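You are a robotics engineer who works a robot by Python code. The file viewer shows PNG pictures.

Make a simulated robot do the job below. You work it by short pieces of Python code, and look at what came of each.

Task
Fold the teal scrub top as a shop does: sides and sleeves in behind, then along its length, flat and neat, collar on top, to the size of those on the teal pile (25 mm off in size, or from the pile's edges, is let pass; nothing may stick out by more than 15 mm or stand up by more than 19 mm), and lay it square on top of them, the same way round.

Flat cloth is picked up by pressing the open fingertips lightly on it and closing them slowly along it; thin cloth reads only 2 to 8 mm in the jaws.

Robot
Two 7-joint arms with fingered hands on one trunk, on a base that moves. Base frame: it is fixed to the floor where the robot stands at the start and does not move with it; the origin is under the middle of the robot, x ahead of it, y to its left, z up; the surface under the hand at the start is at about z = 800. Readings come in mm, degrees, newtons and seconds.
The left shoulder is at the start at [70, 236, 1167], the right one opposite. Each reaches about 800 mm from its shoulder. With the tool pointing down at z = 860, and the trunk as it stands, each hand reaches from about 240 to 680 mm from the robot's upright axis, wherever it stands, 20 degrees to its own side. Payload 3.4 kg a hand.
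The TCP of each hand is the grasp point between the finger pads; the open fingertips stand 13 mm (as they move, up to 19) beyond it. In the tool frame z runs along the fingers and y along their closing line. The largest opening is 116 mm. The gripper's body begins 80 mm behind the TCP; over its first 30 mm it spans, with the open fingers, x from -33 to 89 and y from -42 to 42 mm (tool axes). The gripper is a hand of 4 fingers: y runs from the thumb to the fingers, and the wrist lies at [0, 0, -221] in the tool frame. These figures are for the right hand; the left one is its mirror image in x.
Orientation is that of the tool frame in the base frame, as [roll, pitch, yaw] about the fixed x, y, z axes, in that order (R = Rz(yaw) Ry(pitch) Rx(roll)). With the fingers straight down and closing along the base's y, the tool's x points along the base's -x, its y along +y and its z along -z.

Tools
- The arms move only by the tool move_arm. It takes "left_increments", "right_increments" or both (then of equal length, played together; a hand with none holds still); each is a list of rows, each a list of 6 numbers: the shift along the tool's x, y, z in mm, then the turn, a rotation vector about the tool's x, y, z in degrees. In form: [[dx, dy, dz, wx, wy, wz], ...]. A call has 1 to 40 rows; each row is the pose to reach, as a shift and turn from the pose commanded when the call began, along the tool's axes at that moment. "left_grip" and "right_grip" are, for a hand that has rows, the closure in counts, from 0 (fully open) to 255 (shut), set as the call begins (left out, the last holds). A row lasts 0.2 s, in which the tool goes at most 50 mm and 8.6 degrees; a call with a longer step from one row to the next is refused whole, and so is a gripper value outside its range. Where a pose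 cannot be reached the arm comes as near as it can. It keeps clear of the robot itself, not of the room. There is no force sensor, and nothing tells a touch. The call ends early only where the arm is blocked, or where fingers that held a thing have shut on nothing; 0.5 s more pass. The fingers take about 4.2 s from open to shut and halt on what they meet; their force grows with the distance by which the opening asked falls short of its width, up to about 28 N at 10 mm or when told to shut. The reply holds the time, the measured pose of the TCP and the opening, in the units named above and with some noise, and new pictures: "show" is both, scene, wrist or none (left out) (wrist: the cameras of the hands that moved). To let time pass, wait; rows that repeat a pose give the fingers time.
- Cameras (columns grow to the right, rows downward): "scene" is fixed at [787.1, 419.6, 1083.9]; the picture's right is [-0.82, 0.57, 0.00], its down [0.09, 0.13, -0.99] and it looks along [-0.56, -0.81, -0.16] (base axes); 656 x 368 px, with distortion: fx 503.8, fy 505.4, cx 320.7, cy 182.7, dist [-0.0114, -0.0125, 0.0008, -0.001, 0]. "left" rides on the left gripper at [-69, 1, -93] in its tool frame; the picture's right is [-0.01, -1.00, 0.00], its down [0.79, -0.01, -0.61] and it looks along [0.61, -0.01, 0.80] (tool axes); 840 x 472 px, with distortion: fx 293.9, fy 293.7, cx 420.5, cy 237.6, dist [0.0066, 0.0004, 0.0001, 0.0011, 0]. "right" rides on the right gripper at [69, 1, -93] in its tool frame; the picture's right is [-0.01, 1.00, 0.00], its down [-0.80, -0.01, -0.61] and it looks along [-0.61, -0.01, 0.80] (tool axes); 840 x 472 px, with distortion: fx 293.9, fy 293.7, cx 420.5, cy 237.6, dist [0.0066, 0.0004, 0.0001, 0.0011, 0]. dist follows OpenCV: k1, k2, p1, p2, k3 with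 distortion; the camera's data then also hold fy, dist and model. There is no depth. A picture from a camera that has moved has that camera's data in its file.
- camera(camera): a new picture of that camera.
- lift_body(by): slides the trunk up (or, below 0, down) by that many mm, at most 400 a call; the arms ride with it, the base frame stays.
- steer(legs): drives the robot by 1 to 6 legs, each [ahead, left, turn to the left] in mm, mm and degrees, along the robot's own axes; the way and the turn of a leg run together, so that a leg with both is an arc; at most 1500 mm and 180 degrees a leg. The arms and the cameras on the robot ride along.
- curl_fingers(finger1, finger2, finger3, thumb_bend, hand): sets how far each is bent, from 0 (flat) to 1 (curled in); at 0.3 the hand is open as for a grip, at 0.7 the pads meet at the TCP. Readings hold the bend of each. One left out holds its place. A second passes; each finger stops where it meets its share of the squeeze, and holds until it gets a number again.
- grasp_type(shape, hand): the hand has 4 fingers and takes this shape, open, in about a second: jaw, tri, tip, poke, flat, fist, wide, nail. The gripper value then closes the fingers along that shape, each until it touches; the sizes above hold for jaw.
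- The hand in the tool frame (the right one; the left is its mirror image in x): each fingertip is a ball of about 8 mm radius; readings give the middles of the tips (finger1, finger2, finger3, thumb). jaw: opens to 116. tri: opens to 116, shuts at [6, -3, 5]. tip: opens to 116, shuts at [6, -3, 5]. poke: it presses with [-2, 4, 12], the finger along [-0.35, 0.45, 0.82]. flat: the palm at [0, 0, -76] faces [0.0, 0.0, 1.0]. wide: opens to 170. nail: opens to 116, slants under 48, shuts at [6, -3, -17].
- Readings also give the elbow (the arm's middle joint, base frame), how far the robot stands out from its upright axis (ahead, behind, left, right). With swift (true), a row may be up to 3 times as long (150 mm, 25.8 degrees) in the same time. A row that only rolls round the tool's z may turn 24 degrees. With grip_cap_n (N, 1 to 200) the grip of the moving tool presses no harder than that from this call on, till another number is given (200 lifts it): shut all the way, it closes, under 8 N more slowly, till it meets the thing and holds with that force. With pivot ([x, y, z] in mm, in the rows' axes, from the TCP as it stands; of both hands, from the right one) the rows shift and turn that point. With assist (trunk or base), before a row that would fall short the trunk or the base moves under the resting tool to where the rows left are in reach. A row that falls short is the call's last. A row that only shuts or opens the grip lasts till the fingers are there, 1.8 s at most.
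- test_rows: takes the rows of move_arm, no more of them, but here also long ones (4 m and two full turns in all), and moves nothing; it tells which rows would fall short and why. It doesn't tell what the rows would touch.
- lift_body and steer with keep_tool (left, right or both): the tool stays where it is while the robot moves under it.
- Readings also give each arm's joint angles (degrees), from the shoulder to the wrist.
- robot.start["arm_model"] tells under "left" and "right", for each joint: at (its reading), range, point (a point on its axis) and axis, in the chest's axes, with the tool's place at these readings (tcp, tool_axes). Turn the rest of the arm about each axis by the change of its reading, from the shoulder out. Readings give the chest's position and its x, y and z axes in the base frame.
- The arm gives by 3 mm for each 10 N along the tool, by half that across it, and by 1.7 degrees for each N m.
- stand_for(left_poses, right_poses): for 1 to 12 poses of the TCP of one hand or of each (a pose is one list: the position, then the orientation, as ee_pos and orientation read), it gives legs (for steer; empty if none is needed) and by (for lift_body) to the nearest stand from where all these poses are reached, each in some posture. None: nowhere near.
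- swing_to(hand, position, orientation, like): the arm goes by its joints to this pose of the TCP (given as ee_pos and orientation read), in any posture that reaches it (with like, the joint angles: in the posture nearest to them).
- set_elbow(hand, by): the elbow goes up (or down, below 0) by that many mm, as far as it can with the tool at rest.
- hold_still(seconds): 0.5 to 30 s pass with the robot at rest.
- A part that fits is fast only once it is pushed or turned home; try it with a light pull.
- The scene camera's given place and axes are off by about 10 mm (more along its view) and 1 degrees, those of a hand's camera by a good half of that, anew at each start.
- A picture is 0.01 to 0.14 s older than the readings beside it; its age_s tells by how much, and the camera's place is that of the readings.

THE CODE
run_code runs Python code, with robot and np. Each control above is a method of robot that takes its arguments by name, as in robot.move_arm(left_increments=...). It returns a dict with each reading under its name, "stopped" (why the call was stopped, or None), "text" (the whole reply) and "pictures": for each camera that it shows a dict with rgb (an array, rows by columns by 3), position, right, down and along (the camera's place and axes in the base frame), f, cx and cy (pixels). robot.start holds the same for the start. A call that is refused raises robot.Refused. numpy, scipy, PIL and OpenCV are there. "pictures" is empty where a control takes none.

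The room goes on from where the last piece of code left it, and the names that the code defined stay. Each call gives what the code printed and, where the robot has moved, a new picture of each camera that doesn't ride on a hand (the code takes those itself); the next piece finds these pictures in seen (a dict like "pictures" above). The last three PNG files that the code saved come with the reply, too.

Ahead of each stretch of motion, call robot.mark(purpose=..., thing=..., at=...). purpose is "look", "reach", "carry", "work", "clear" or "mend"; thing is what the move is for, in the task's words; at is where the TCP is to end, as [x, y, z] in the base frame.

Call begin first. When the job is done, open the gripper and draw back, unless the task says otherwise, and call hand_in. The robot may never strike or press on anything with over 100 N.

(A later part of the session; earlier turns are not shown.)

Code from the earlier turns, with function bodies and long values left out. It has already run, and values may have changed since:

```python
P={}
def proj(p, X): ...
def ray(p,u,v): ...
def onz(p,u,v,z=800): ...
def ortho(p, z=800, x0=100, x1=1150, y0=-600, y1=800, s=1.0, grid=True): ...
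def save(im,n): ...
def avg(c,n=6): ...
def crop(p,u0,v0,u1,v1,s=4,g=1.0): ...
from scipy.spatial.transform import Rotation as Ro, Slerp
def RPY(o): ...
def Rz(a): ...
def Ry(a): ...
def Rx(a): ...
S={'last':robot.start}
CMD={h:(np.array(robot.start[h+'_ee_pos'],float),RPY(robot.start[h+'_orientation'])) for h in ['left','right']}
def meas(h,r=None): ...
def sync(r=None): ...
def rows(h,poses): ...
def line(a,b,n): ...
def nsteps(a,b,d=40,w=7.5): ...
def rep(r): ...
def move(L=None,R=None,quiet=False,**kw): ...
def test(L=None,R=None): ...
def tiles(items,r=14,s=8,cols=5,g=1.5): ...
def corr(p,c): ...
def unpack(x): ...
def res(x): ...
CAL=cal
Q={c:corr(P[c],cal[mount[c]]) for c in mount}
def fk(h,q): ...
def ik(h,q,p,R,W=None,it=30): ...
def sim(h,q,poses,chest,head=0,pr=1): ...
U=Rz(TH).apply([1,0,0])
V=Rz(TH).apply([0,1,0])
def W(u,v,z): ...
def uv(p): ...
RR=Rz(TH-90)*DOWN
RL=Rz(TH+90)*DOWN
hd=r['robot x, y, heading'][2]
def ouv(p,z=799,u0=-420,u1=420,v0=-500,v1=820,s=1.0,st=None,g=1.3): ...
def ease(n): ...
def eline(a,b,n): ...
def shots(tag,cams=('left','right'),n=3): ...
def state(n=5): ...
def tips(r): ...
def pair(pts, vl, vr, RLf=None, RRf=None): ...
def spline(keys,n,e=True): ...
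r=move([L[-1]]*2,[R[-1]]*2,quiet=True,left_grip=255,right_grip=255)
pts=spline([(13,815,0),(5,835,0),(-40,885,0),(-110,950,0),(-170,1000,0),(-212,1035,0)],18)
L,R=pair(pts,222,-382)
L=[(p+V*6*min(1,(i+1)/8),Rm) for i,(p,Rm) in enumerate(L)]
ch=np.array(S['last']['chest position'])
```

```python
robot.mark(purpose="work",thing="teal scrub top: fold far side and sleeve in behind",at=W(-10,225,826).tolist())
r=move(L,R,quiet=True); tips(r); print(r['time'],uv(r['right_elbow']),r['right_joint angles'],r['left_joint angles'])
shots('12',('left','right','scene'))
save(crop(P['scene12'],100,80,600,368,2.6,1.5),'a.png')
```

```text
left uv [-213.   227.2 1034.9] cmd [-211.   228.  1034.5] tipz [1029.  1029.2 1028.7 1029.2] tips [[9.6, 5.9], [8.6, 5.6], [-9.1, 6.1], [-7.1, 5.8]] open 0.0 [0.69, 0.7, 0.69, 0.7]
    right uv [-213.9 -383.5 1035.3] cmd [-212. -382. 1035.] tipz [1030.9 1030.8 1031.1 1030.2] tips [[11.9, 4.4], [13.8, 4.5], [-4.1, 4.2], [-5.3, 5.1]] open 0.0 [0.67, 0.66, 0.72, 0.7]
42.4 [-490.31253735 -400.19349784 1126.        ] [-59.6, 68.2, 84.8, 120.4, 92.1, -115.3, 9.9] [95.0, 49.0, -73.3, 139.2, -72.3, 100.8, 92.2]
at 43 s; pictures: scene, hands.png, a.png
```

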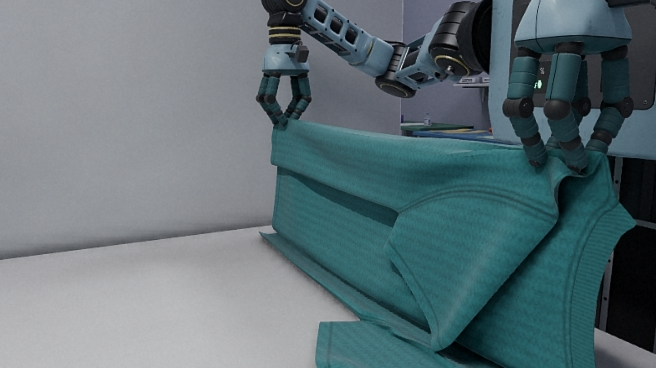

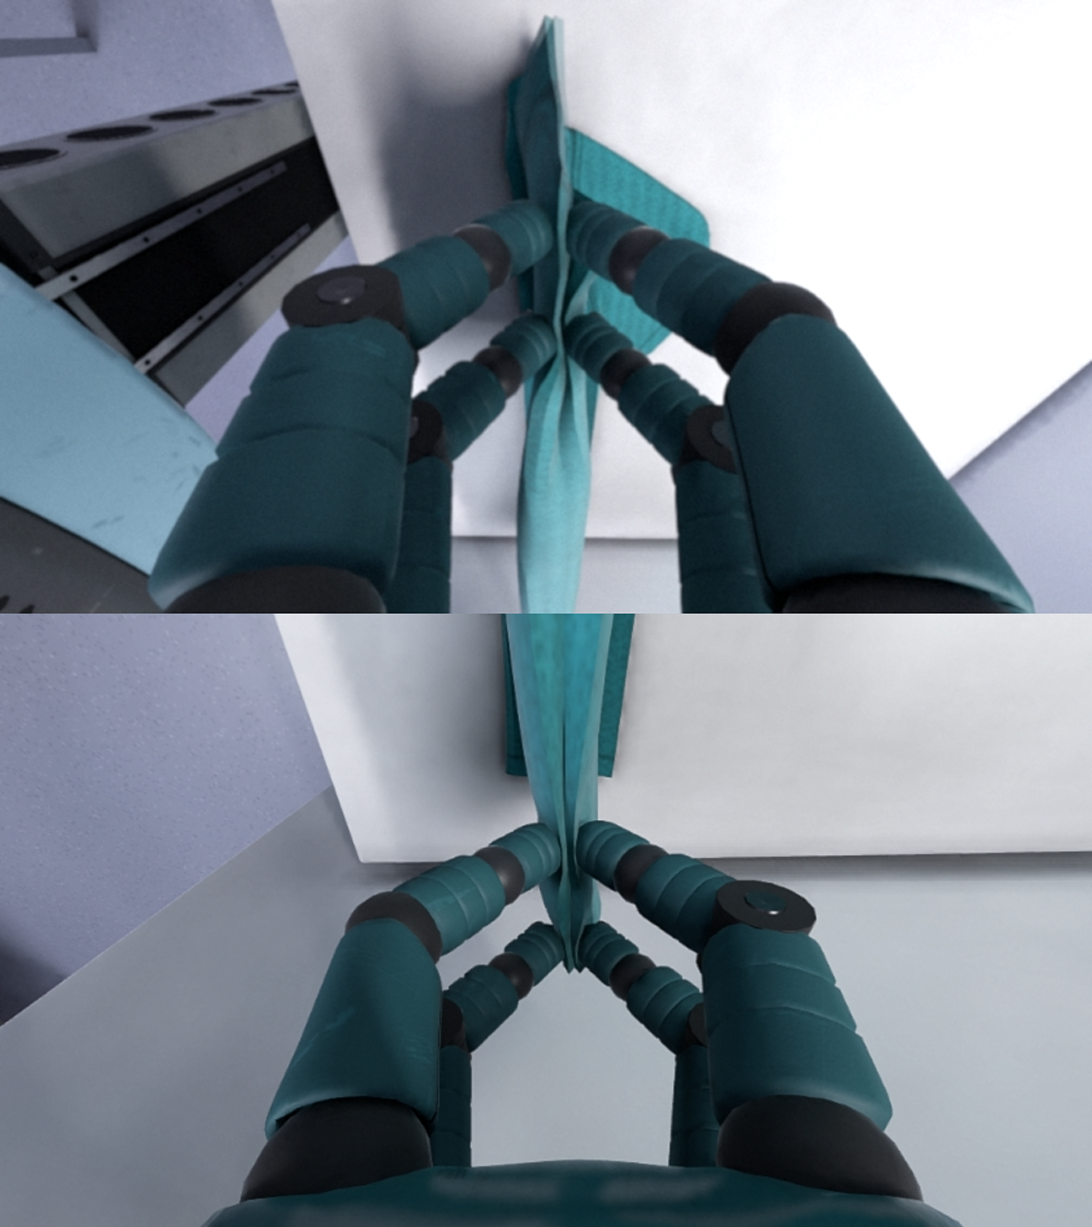

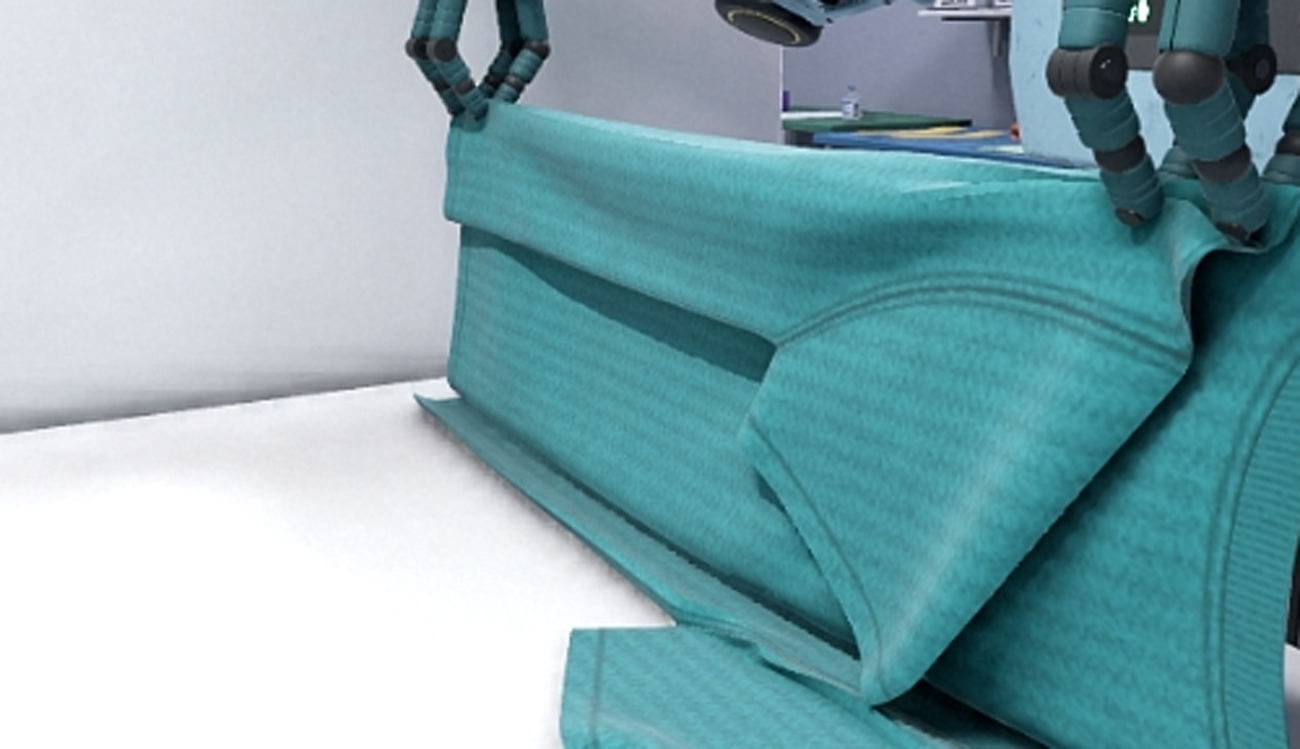

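```python
P['s']=avg('scene',8); Q['s']=corr(P['s'],CAL['scene'])
save(crop(P['s'],250,215,520,368,5,1.7),'a.png')
save(np.hstack([crop(P['right12'],370,0,500,150,5,2),crop(P['left12'],370,0,570,300,2.5,1.6)]),'b.png')
for n,c,u,v,z in [('Nflap corner','right12',470.8,125.4,806),('Nfold','right12',390,124,810),('Nflap corner s','s',259.5,232,812),('armpit','s',360,321,803),('B','s',319,322,803),('Ntip','left12',545,175,803),('Nfold sh','left12',392,68,810)]:
    print(n,uv(onz(Q[c],u,v,z)).round())
def onu(p,u,v,uu):
    d=ray(p,u,v); o=uv(p['position']); t=(uu-o[0])/(d@U); return uv(p['position']+t*d)
for uu in [-210,-190,-170]: print('F tip',onu(Q['s'],437,351,uu).round(),'F hem corner',onu(Q['s'],272,164,uu).round(),'armpit',onu(Q['s'],398,212,uu).round())
```

```text
Nflap corner [-162. -412.  806.]
Nfold [-249. -408.  810.]
Nflap corner s [-158. -396.  812.]
armpit [-143.   15.  803.]
B [-97.  -6. 803.]
Ntip [-76. 146. 803.]
Nfold sh [-246.  254.  810.]
F tip [-210.   81.  778.] F hem corner [-210. -457.  935.] armpit [-210.   -5.  929.]
F tip [-190.  105.  795.] F hem corner [-190. -404.  943.] armpit [-190.   23.  937.]
F tip [-170.  128.  811.] F hem corner [-170. -351.  951.] armpit [-170.   52.  945.]
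at 43 s; pictures: a.png, b.png
```

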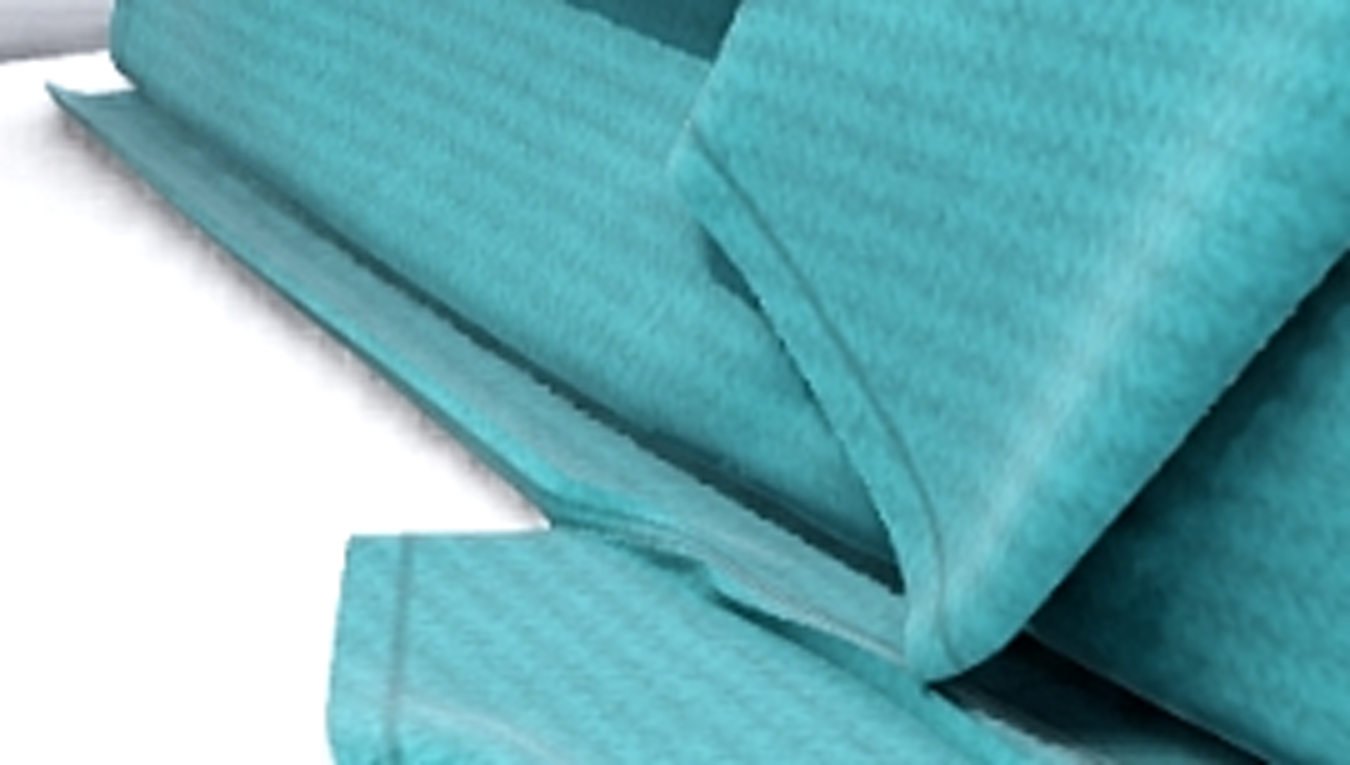

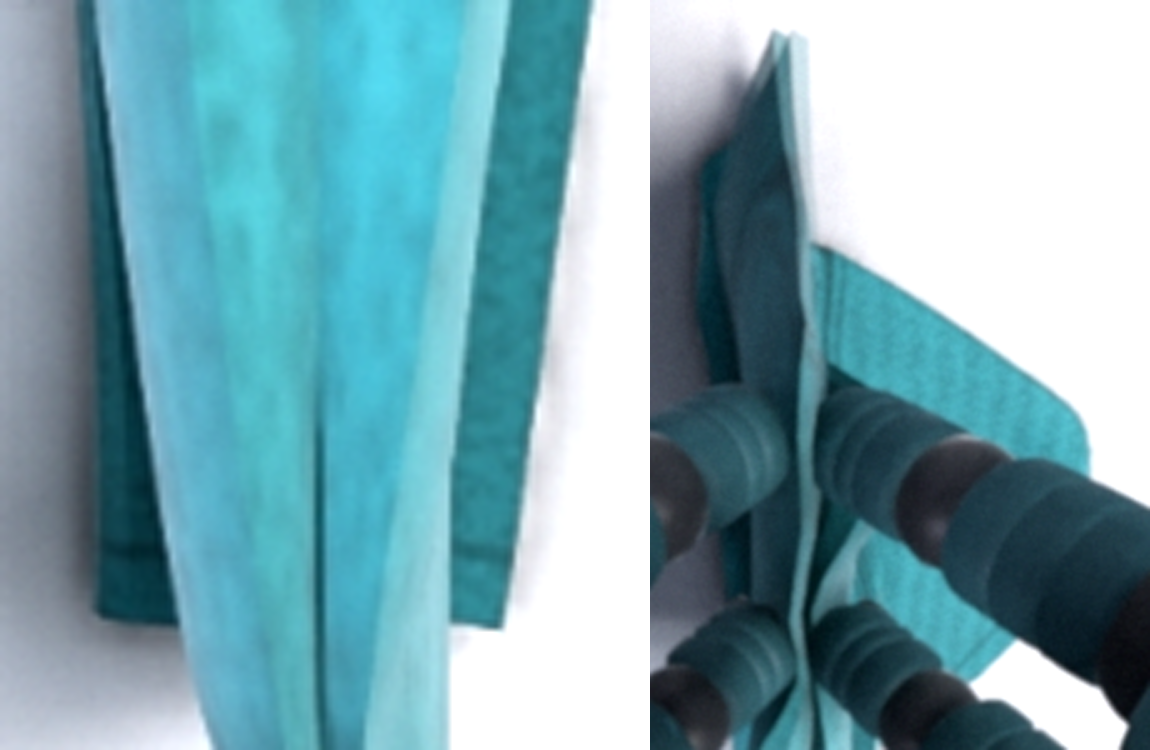

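```python
robot.mark(purpose="mend",thing="teal scrub top: draw the tucked near flap and sleeve flat",at=W(-363,227,1065).tolist())
off={h:CMD[h][0]-meas(h)[0] for h in CMD}
r=robot.lift_body(by=30); rep(r)
r=robot.steer(legs=[[-150,0,0]]); sync(r); rep(r); tips(r)
shots('13',('left','right','scene'))
save(crop(P['scene13'],250,80,656,368,3.4,1.6),'a.png')
```

```text
t 44.5 stopped None base [69.5, 108.3, -8.5] chest [69.8, 106.9, 1196.9] out [350.0, 260.0, 490.0, 560.0]
  left [369.4, 190.2, 1065.1] [180.0, 0.2, -98.9] open 0.0 elbow [397.0, 488.0, 1224.0] q [95.5, 49.1, -73.8, 139.3, -72.1, 100.4, 92.1] cmd-meas [  2.3   0.5 -30.6]
  right [274.8, -413.2, 1064.6] [180.0, 0.0, 80.9] open 0.0 elbow [-2.0, -387.0, 1157.0] q [-59.6, 68.1, 84.6, 120.5, 92.0, -115.2, 9.9] cmd-meas [  2.    1.3 -29.6]
t 46.4 stopped None base [-84.4, 132.8, -8.9] chest [-82.1, 130.4, 1196.9] out [350.0, 260.0, 490.0, 560.0]
  left [217.7, 213.0, 1065.9] [-179.9, 0.2, -99.0] open 0.0 elbow [248.0, 510.0, 1224.0] q [95.6, 49.2, -73.8, 139.4, -72.1, 100.4, 92.1] cmd-meas [0. 0. 0.]
  right [121.6, -390.1, 1065.4] [179.9, 0.0, 80.8] open 0.0 elbow [-153.0, -364.0, 1156.0] q [-59.6, 68.1, 84.6, 120.5, 92.0, -115.2, 9.9] cmd-meas [0. 0. 0.]
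    left uv [-366.6  226.3 1065.9] cmd [-366.6  226.3 1065.9] tipz [1060.  1060.2 1059.7 1060.2] tips [[9.6, 5.9], [8.6, 5.6], [-9.1, 6.1], [-7.1, 5.8]] open 0.0 [0.69, 0.7, 0.69, 0.7]
    right uv [-368.7 -384.4 1065.4] cmd [-368.7 -384.4 1065.4] tipz [1061.  1060.9 1061.2 1060.3] tips [[11.9, 4.4], [13.8, 4.5], [-4.1, 4.2], [-5.3, 5.1]] open 0.0 [0.67, 0.66, 0.72, 0.7]
at 48 s; pictures: scene, hands.png, a.png
```

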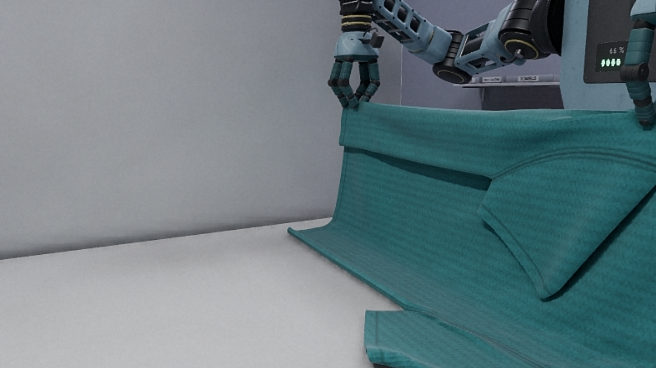

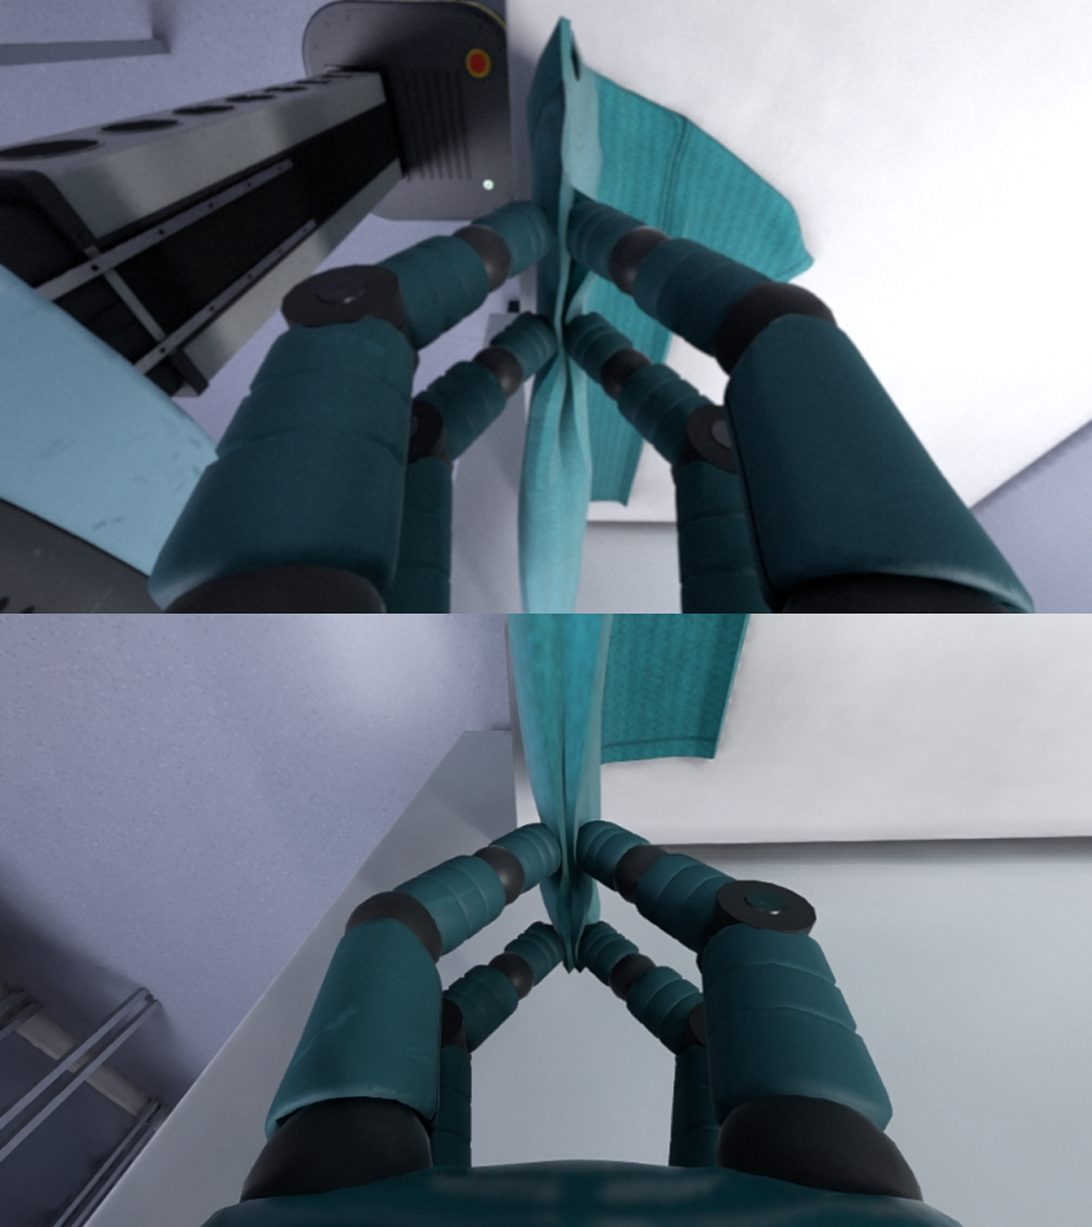

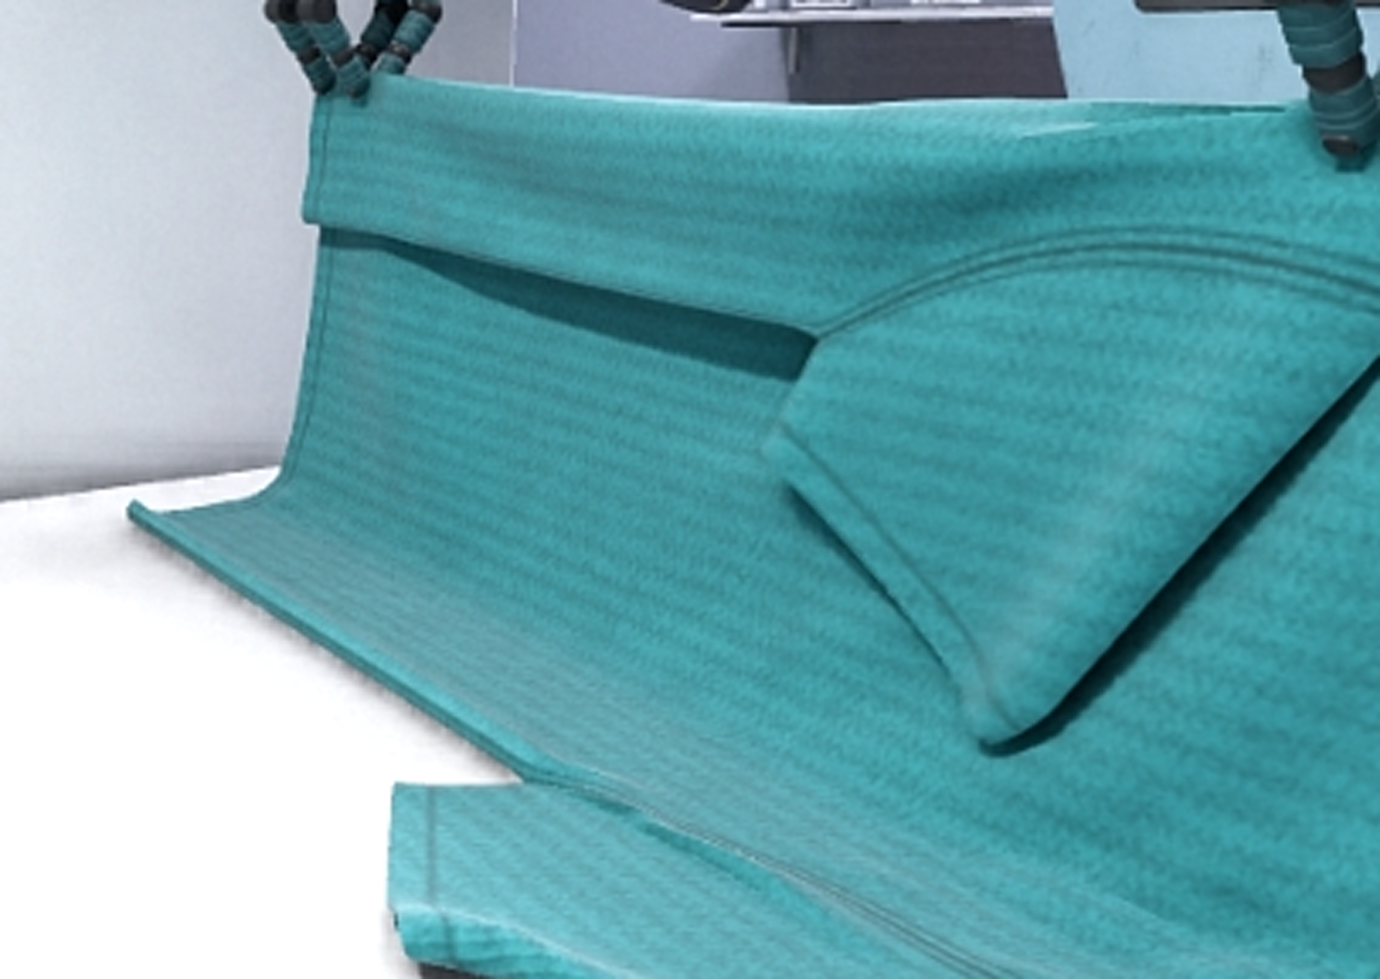

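```python
P['s']=avg('scene',10); Q['s']=corr(P['s'],CAL['scene'])
P['r']=avg('right',8); Q['r']=corr(P['r'],CAL['right'])
P['l']=avg('left',8); Q['l']=corr(P['l'],CAL['left'])
save(np.hstack([crop(P['s'],280,205,360,285,9,1.7),crop(P['s'],350,288,430,368,9,1.9)]),'a.png')
save(np.hstack([crop(P['r'],460,20,580,140,6,2.2),crop(P['l'],500,110,660,270,4.5,1.8)]),'b.png')
for n,c,u,v,z in [('Nflap corner','r',549,111,808),('Nflap edge','r',577,0,808),('Nflap corner s','s',288,229,812),('armpit','s',404,310,803),('B','s',366,310.5,803),('Ntip','l',626,202,803),('D','l',528,92,803),('armpit','l',513,275,803),('corner','l',483,388,808)]:
    print(n,uv(onz(Q[c],u,v,z)).round())
```

```text
Nflap corner [-223. -407.  808.]
Nflap edge [-222. -309.  808.]
Nflap corner s [-216. -391.  812.]
armpit [-210.   13.  803.]
B [-165.   -8.  803.]
Ntip [-97.  92. 803.]
D [-257.  226.  803.]
armpit [-221.  -45.  803.]
corner [-224. -406.  808.]
at 48 s; pictures: a.png, b.png
```

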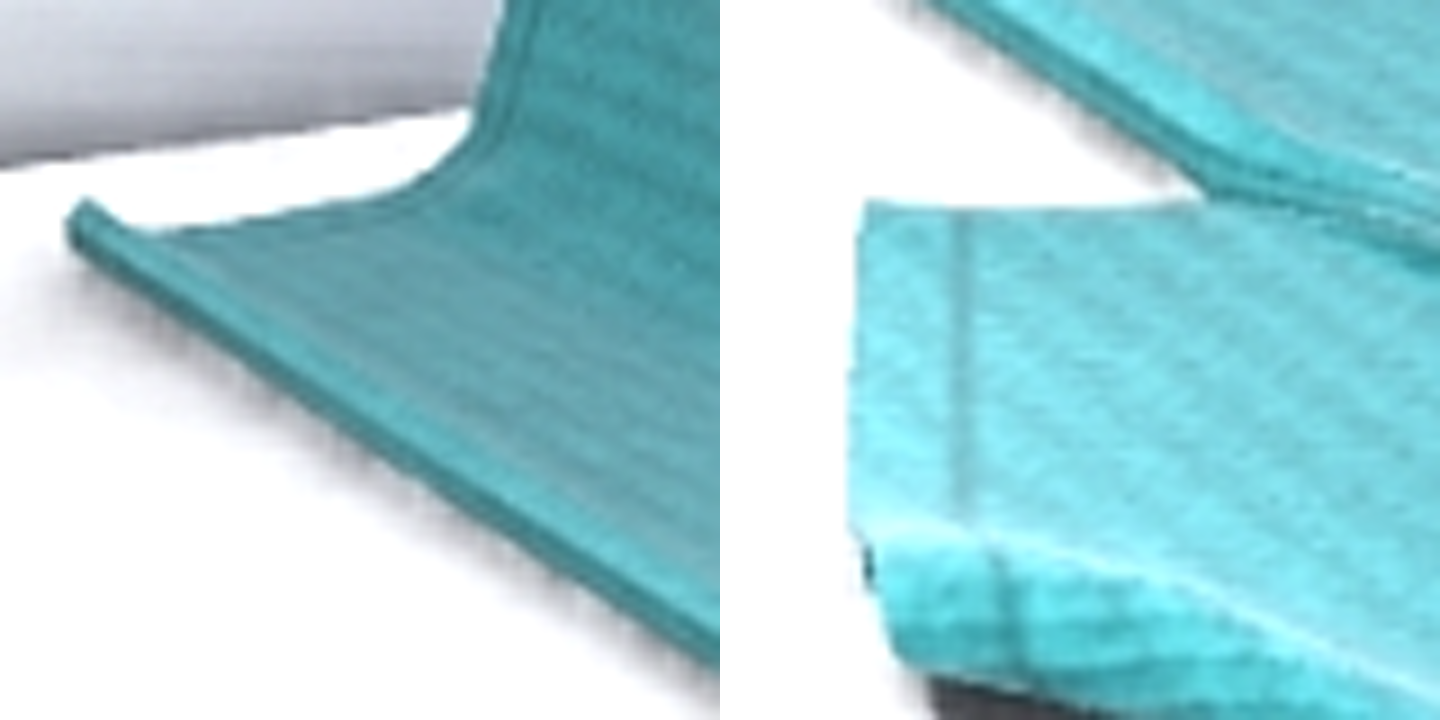

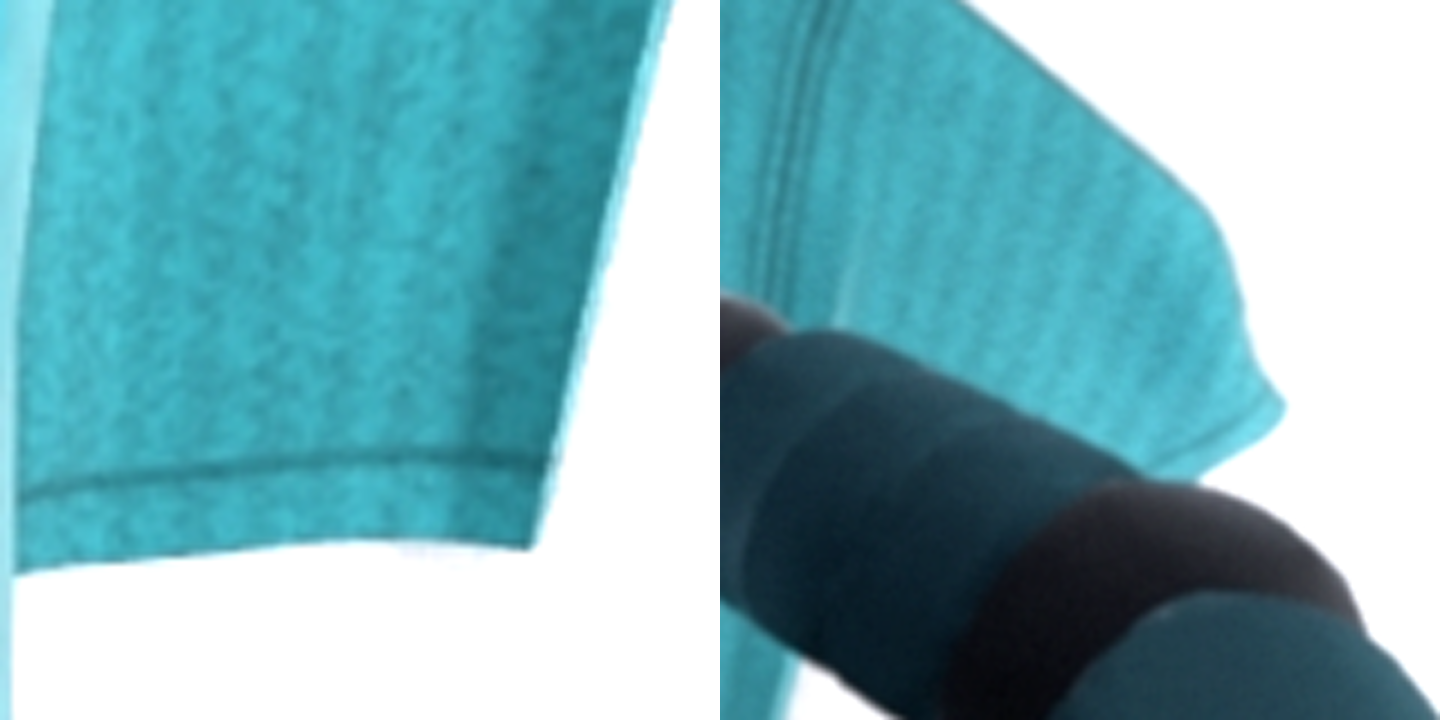

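```python
robot.mark(purpose="mend",thing="teal scrub top: lift so the rolled edge and sleeve tip hang out, then lay the near side again",at=W(-30,227,1325).tolist())
def pair2(pl,pr,vl,vr):
    L=[];R=[]
    for a,b in zip(pl,pr):
        d0=vl-vr; ex=d0-np.sqrt(d0**2-(a[0]-b[0])**2-(a[1]-b[1])**2)
        L.append((W(a[0],vl-ex/2,a[1]),Ro.from_rotvec(-V*np.radians(a[2]))*RL)); R.append((W(b[0],vr+ex/2,b[1]),Ro.from_rotvec(-V*np.radians(b[2]))*RR))
    return L,R
VL,VR=227,-384
pts=spline([(-367,1066,0),(-300,1135,12),(-225,1210,25),(-120,1315,40),(-70,1335,44),(-30,1335,46)],20)
L,R=pair2(pts,pts,VL,VR)
print(test(L,R)['text'][:400])
ch=np.array(S['last']['chest position']); hd=S['last']['robot x, y, heading'][2]
sim('right',S['last']['right_joint angles'],R,ch,hd,pr=3); sim('left',S['last']['left_joint angles'],L,ch,hd,pr=6)
```

```text
every row is in reach
left fingertips at the last pose, as now bent (base frame): [[552.0, 181.0, 1323.0], [547.0, 143.0, 1325.0], [559.0, 141.0, 1337.0], [563.0, 178.0, 1335.0]]
right fingertips at the last pose, as now bent (base frame): [[472.0, -424.0, 1340.0], [467.0, -462.0, 1342.0], [455.0, -460.0, 1329.0], [460.0, -423.0, 1328.0]]
right [-358. -384. 1075.] q [ -59.   71.   85.  119.   92. -114.   10.] err 0 elbow uv [-637. -404. 1162.]
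right [-320. -384. 1115.] q [ -56.   77.   87.  114.   94. -112.   11.] err 0 elbow uv [-613. -409. 1176.]
right [-269. -384. 1166.] q [ -54.   85.   89.  106.   94. -108.   11.] err 0 elbow uv [-581. -412. 1199.]
right [-211. -384. 1225.] q [ -52.   94.   91.   96.   92. -102.   10.] err 0 elbow uv [-547. -408. 1228.]
right [-155. -384. 1287.] q [-50. 105.  93.  82.  90. -97.   7.] err 0 elbow uv [-510. -394. 1261.]
right [ -97. -384. 1328.] q [-51. 116.  93.  67.  89. -90.   3.] err 0 elbow uv [-473. -371. 1289.]
right [ -43. -384. 1335.] q [-54. 125.  93.  53.  89. -83.  -2.] err 0 elbow uv [-439. -345. 1304.]
right [ -30. -384. 1335.] q [-55. 127.  93.  49.  89. -81.  -4.] err 0 elbow uv [-430. -336. 1307.]
left [-358.  227. 1075.] q [ 97.  49. -73. 138. -72. 101.  91.] err 0 elbow uv [-385.  523. 1228.]
left [-269.  227. 1166.] q [106.  44. -69. 123. -80. 107.  81.] err 0 elbow uv [-379.  507. 1266.]
left [-155.  227. 1287.] q [115.  35. -69. 100. -96. 106.  62.] err 0 elbow uv [-372.  472. 1308.]
left [ -43.  227. 1335.] q [ 117.   25.  -73.   75. -108.   93.   46.] err 0 elbow uv [-356.  428. 1321.]
left [ -30.  227. 1335.] q [ 116.   24.  -74.   72. -109.   92.   45.] err 0 elbow uv [-353.  422. 1321.]
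at 48 s; pictures: scene
```

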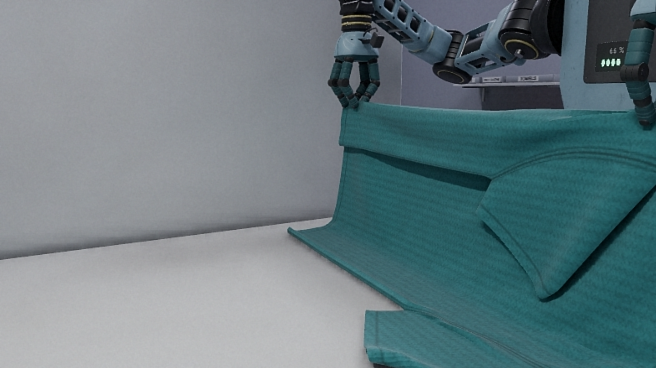

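```python
r=move(L,R,quiet=True); tips(r); print(r['time'],uv(r['right_elbow']),r['right_joint angles'],r['left_joint angles'])
shots('14',('left','right','scene'))
```

```text
left uv [ -28.8  226.7 1334.7] cmd [ -30.  227. 1335.] tipz [1324.8 1325.6 1337.  1335.8] tips [[8.7, 5.3], [7.4, 5.4], [-9.1, 6.1], [-7.6, 6.3]] open 0.0 [0.69, 0.7, 0.69, 0.7]
    right uv [ -28.5 -384.4 1334.5] cmd [ -30. -384. 1335.] tipz [1340.5 1342.8 1331.2 1330.5] tips [[14.3, 6.1], [16.2, 4.7], [-1.7, 3.0], [-2.9, 2.8]] open 0.0 [0.66, 0.65, 0.73, 0.7]
53.1 [-436.07334883 -339.1106817  1314.        ] [-49.9, 126.5, 84.1, 50.8, 93.9, -79.5, -2.8] [119.6, 25.5, -78.2, 73.0, -105.4, 89.6, 45.9]
at 54 s; pictures: scene, hands.png
```

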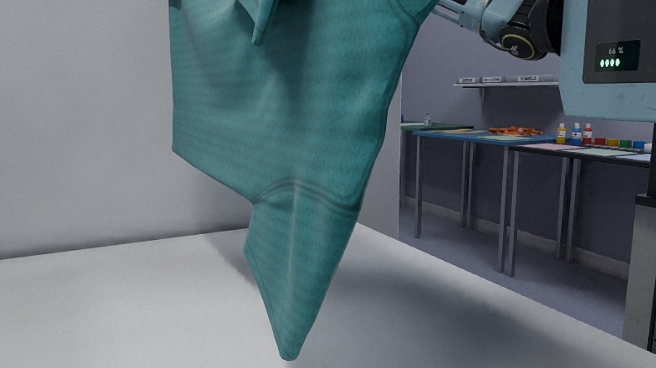

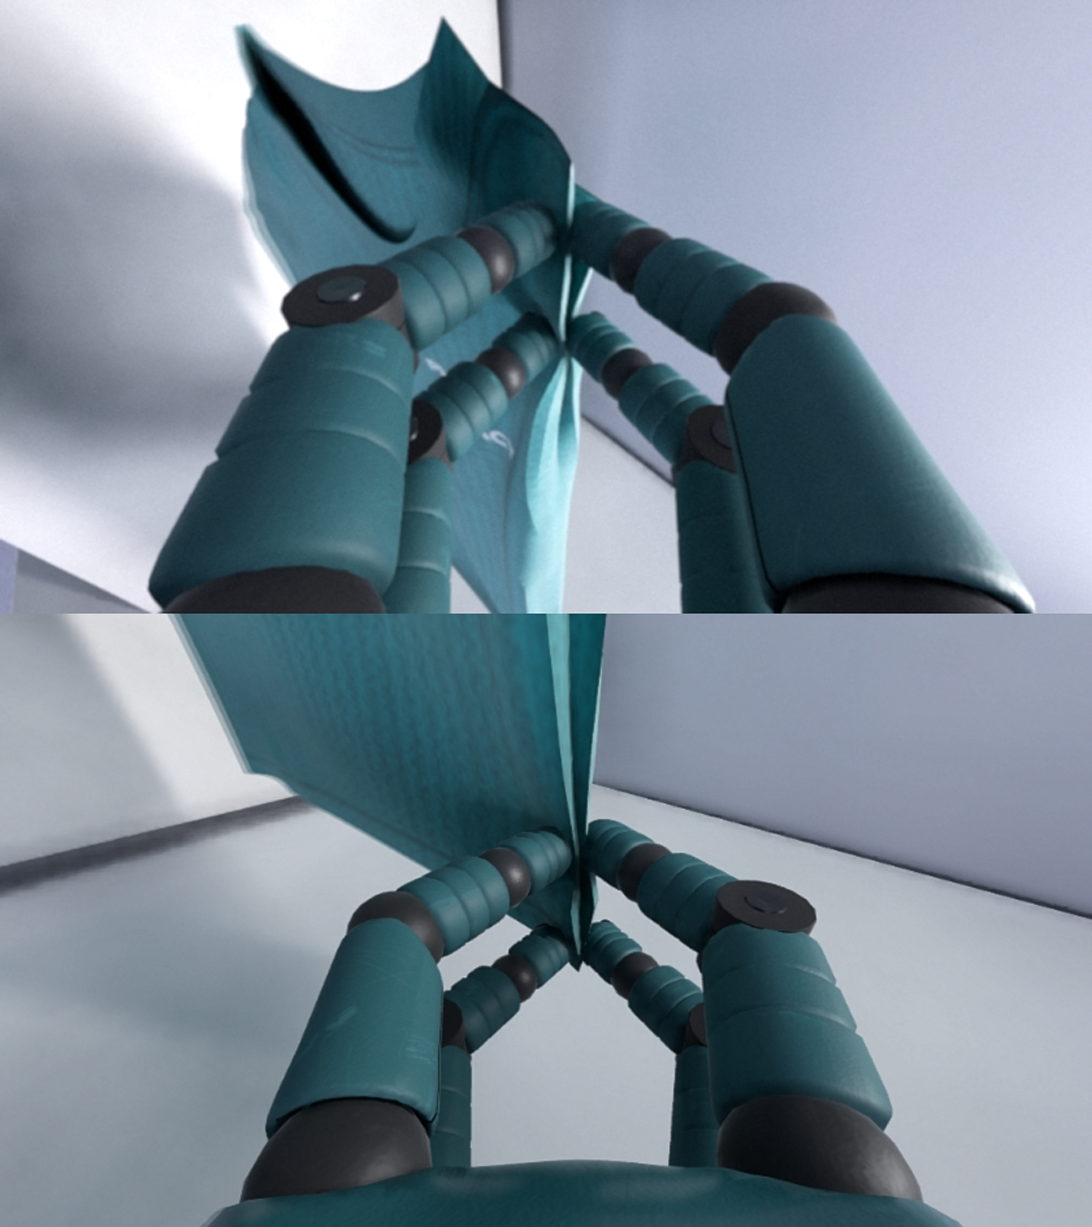

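```python
ims=[robot.camera(camera='scene')['pictures']['scene'] for _ in range(3)]
save(np.hstack([crop(p,150,0,450,368,1.6,1.6) for p in ims]),'a.png')
q=corr(ims[-1],CAL['scene'])
for uu in [-50,-30,-10,10]: print('tip',onu(q,290,360,uu).round(),'hem corner',onu(q,172,150,uu).round(),'armpit',onu(q,254,203,uu).round(),'B',onu(q,244,249,uu).round())
def tri(obs):
    A=np.zeros((3,3));b=np.zeros(3)
    for p,u,v in obs:
        d=ray(p,u,v); M=np.eye(3)-np.outer(d,d); A+=M; b+=M@p['position']
    X=np.linalg.solve(A,b); return X,[np.round(np.array(proj(p,X))-[u,v],1) for p,u,v in obs]
X,e=tri([(q,172,150),(Q['right14'],246/1.3,(772-614)/1.3)]); print(uv(X),e)
```

```text
tip [-50.  12. 773.] hem corner [ -50. -689.  950.] armpit [ -50. -102.  938.] B [ -50. -153.  861.]
tip [-30.  61. 803.] hem corner [ -30. -573.  963.] armpit [-30. -43. 952.] B [-30. -88. 883.]
tip [-10. 109. 832.] hem corner [ -10. -456.  975.] armpit [-10.  17. 966.] B [-10. -24. 904.]
tip [ 10. 158. 862.] hem corner [  10. -340.  988.] armpit [ 10.  77. 979.] B [ 10.  41. 925.]
[ -18.86271726 -413.27889609  976.63856271] [array([9.3, 1.4]), array([17.6,  0.3])]
at 55 s; pictures: a.png
```

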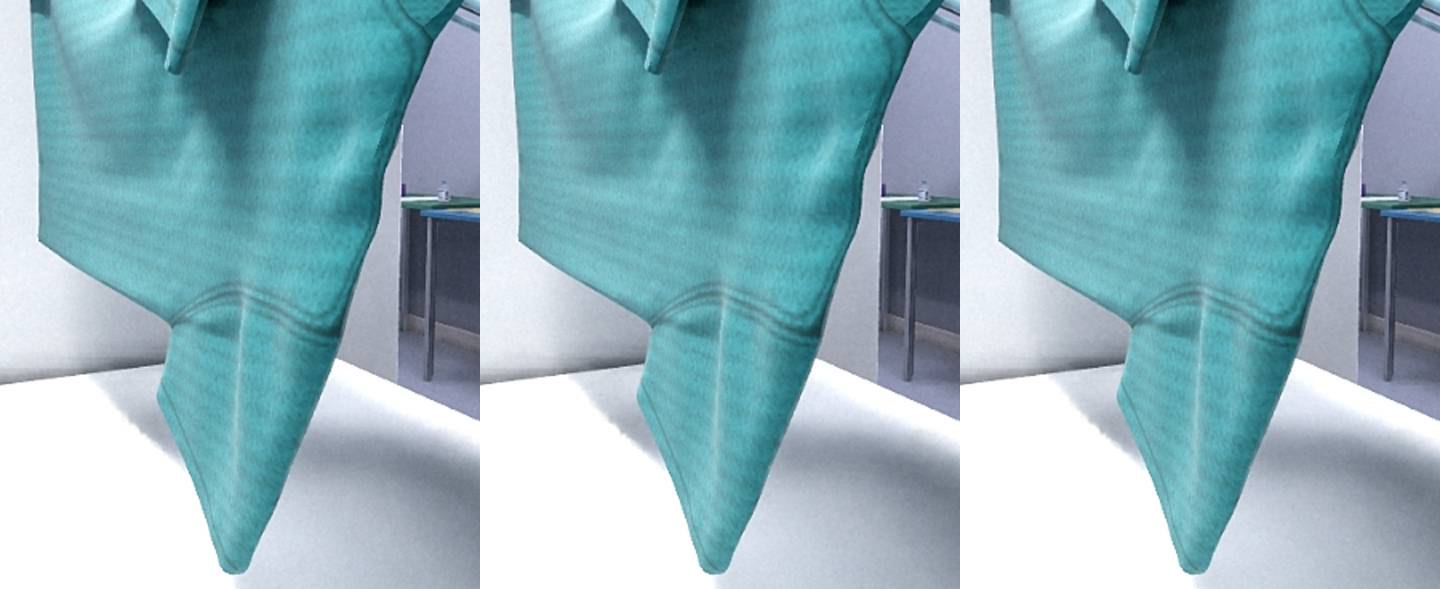

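```python
robot.mark(purpose="work",thing="teal scrub top: lay the near sleeve and side flat behind the body",at=W(-367,227,1050).tolist())
pts=spline([(-30,1335,46),(-42,1311,44),(-105,1283,36),(-150,1240,28),(-188,1197,21)],12)
L,R=pair2(pts,[(p[0],p[1]+12*min(1,i/8),p[2]) for i,p in enumerate(pts)],VL,VR)
r=move(L,R,quiet=True); tips(r); print(r['time'],uv(r['right_elbow']),r['right_joint angles'],r['left_joint angles'])
shots('15',('left','right','scene'),n=2)
save(crop(P['scene15'],200,120,560,368,3.5,1.6),'a.png')
```

```text
left uv [-186.7  226.6 1196.1] cmd [-188.   226.9 1197. ] tipz [1188.1 1188.3 1193.6 1193.5] tips [[8.7, 5.3], [7.4, 5.4], [-9.1, 6.1], [-7.0, 5.6]] open 0.0 [0.69, 0.7, 0.69, 0.7]
    right uv [-186.7 -383.9 1208.5] cmd [-188.  -383.9 1209. ] tipz [1208.1 1209.7 1203.3 1203. ] tips [[13.0, 5.5], [15.7, 4.8], [-3.7, 4.1], [-4.4, 4.2]] open 0.0 [0.66, 0.65, 0.73, 0.7]
58.8 [-523.68887236 -400.33584022 1248.        ] [-42.6, 100.2, 76.1, 88.9, 94.3, -101.8, 9.2] [112.2, 40.1, -76.9, 107.4, -85.2, 102.9, 67.8]
at 60 s; pictures: scene, hands.png, a.png
```

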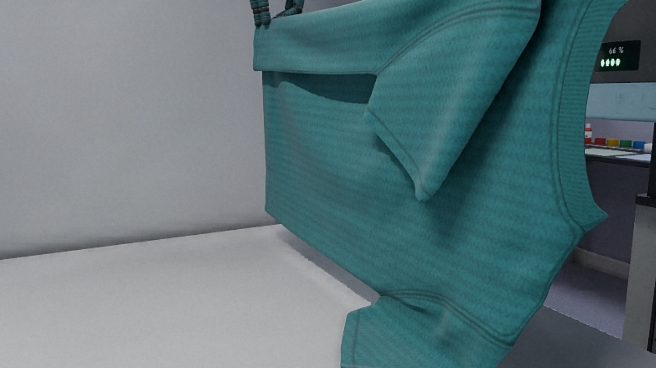

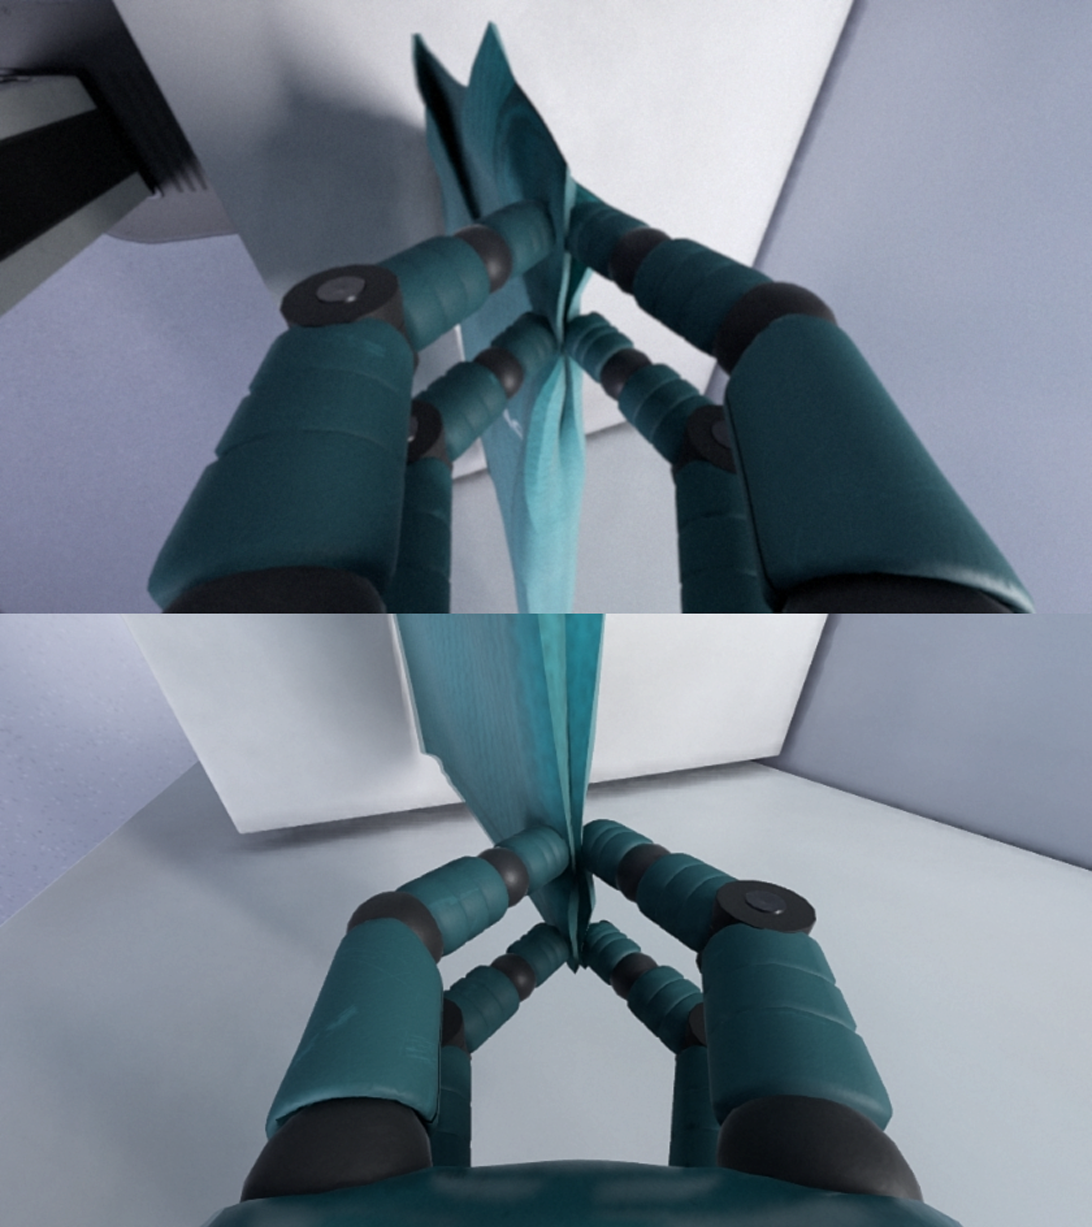

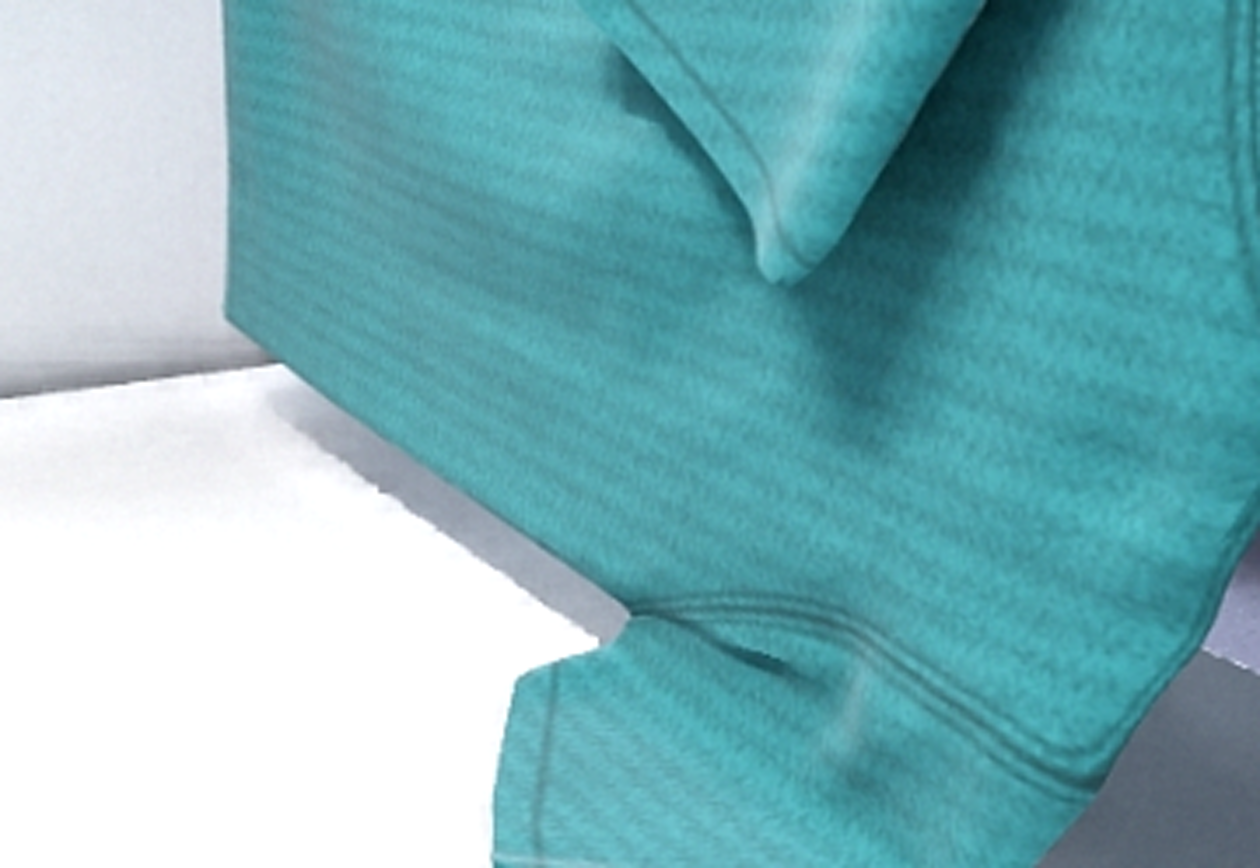

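```python
pts=spline([(-188,1197,21),(-205,1181,19),(-255,1162,13),(-300,1143,8),(-325,1120,5)],9)
L,R=pair2(pts,[(p[0],p[1]+12*min(1,(8-i)/4),p[2]) for i,p in enumerate(pts)],VL,VR)
r=move(L,R,quiet=True); tips(r); print(r['time'],uv(r['right_elbow']),r['right_joint angles'],r['left_joint angles'])
shots('16',('left','right','scene'),n=2)
save(crop(P['scene16'],200,120,560,368,3.5,1.6),'a.png')
```

```text
left uv [-324.   226.6 1119.2] cmd [-325.  227. 1120.] tipz [1112.8 1112.2 1113.9 1114.4] tips [[10.3, 5.6], [7.5, 6.3], [-9.1, 6.1], [-7.2, 5.5]] open 0.0 [0.69, 0.7, 0.69, 0.7]
    right uv [-323.8 -383.3 1120.3] cmd [-325. -384. 1120.] tipz [1116.  1116.9 1115.9 1115.7] tips [[13.0, 5.5], [14.5, 4.8], [-3.7, 4.1], [-4.4, 4.2]] open 0.0 [0.66, 0.66, 0.72, 0.7]
63.1 [-607.30263604 -409.32130198 1187.        ] [-64.0, 78.0, 94.8, 112.6, 95.8, -114.7, 11.8] [107.4, 47.9, -76.5, 130.3, -68.5, 101.5, 85.6]
at 64 s; pictures: scene, hands.png, a.png
```

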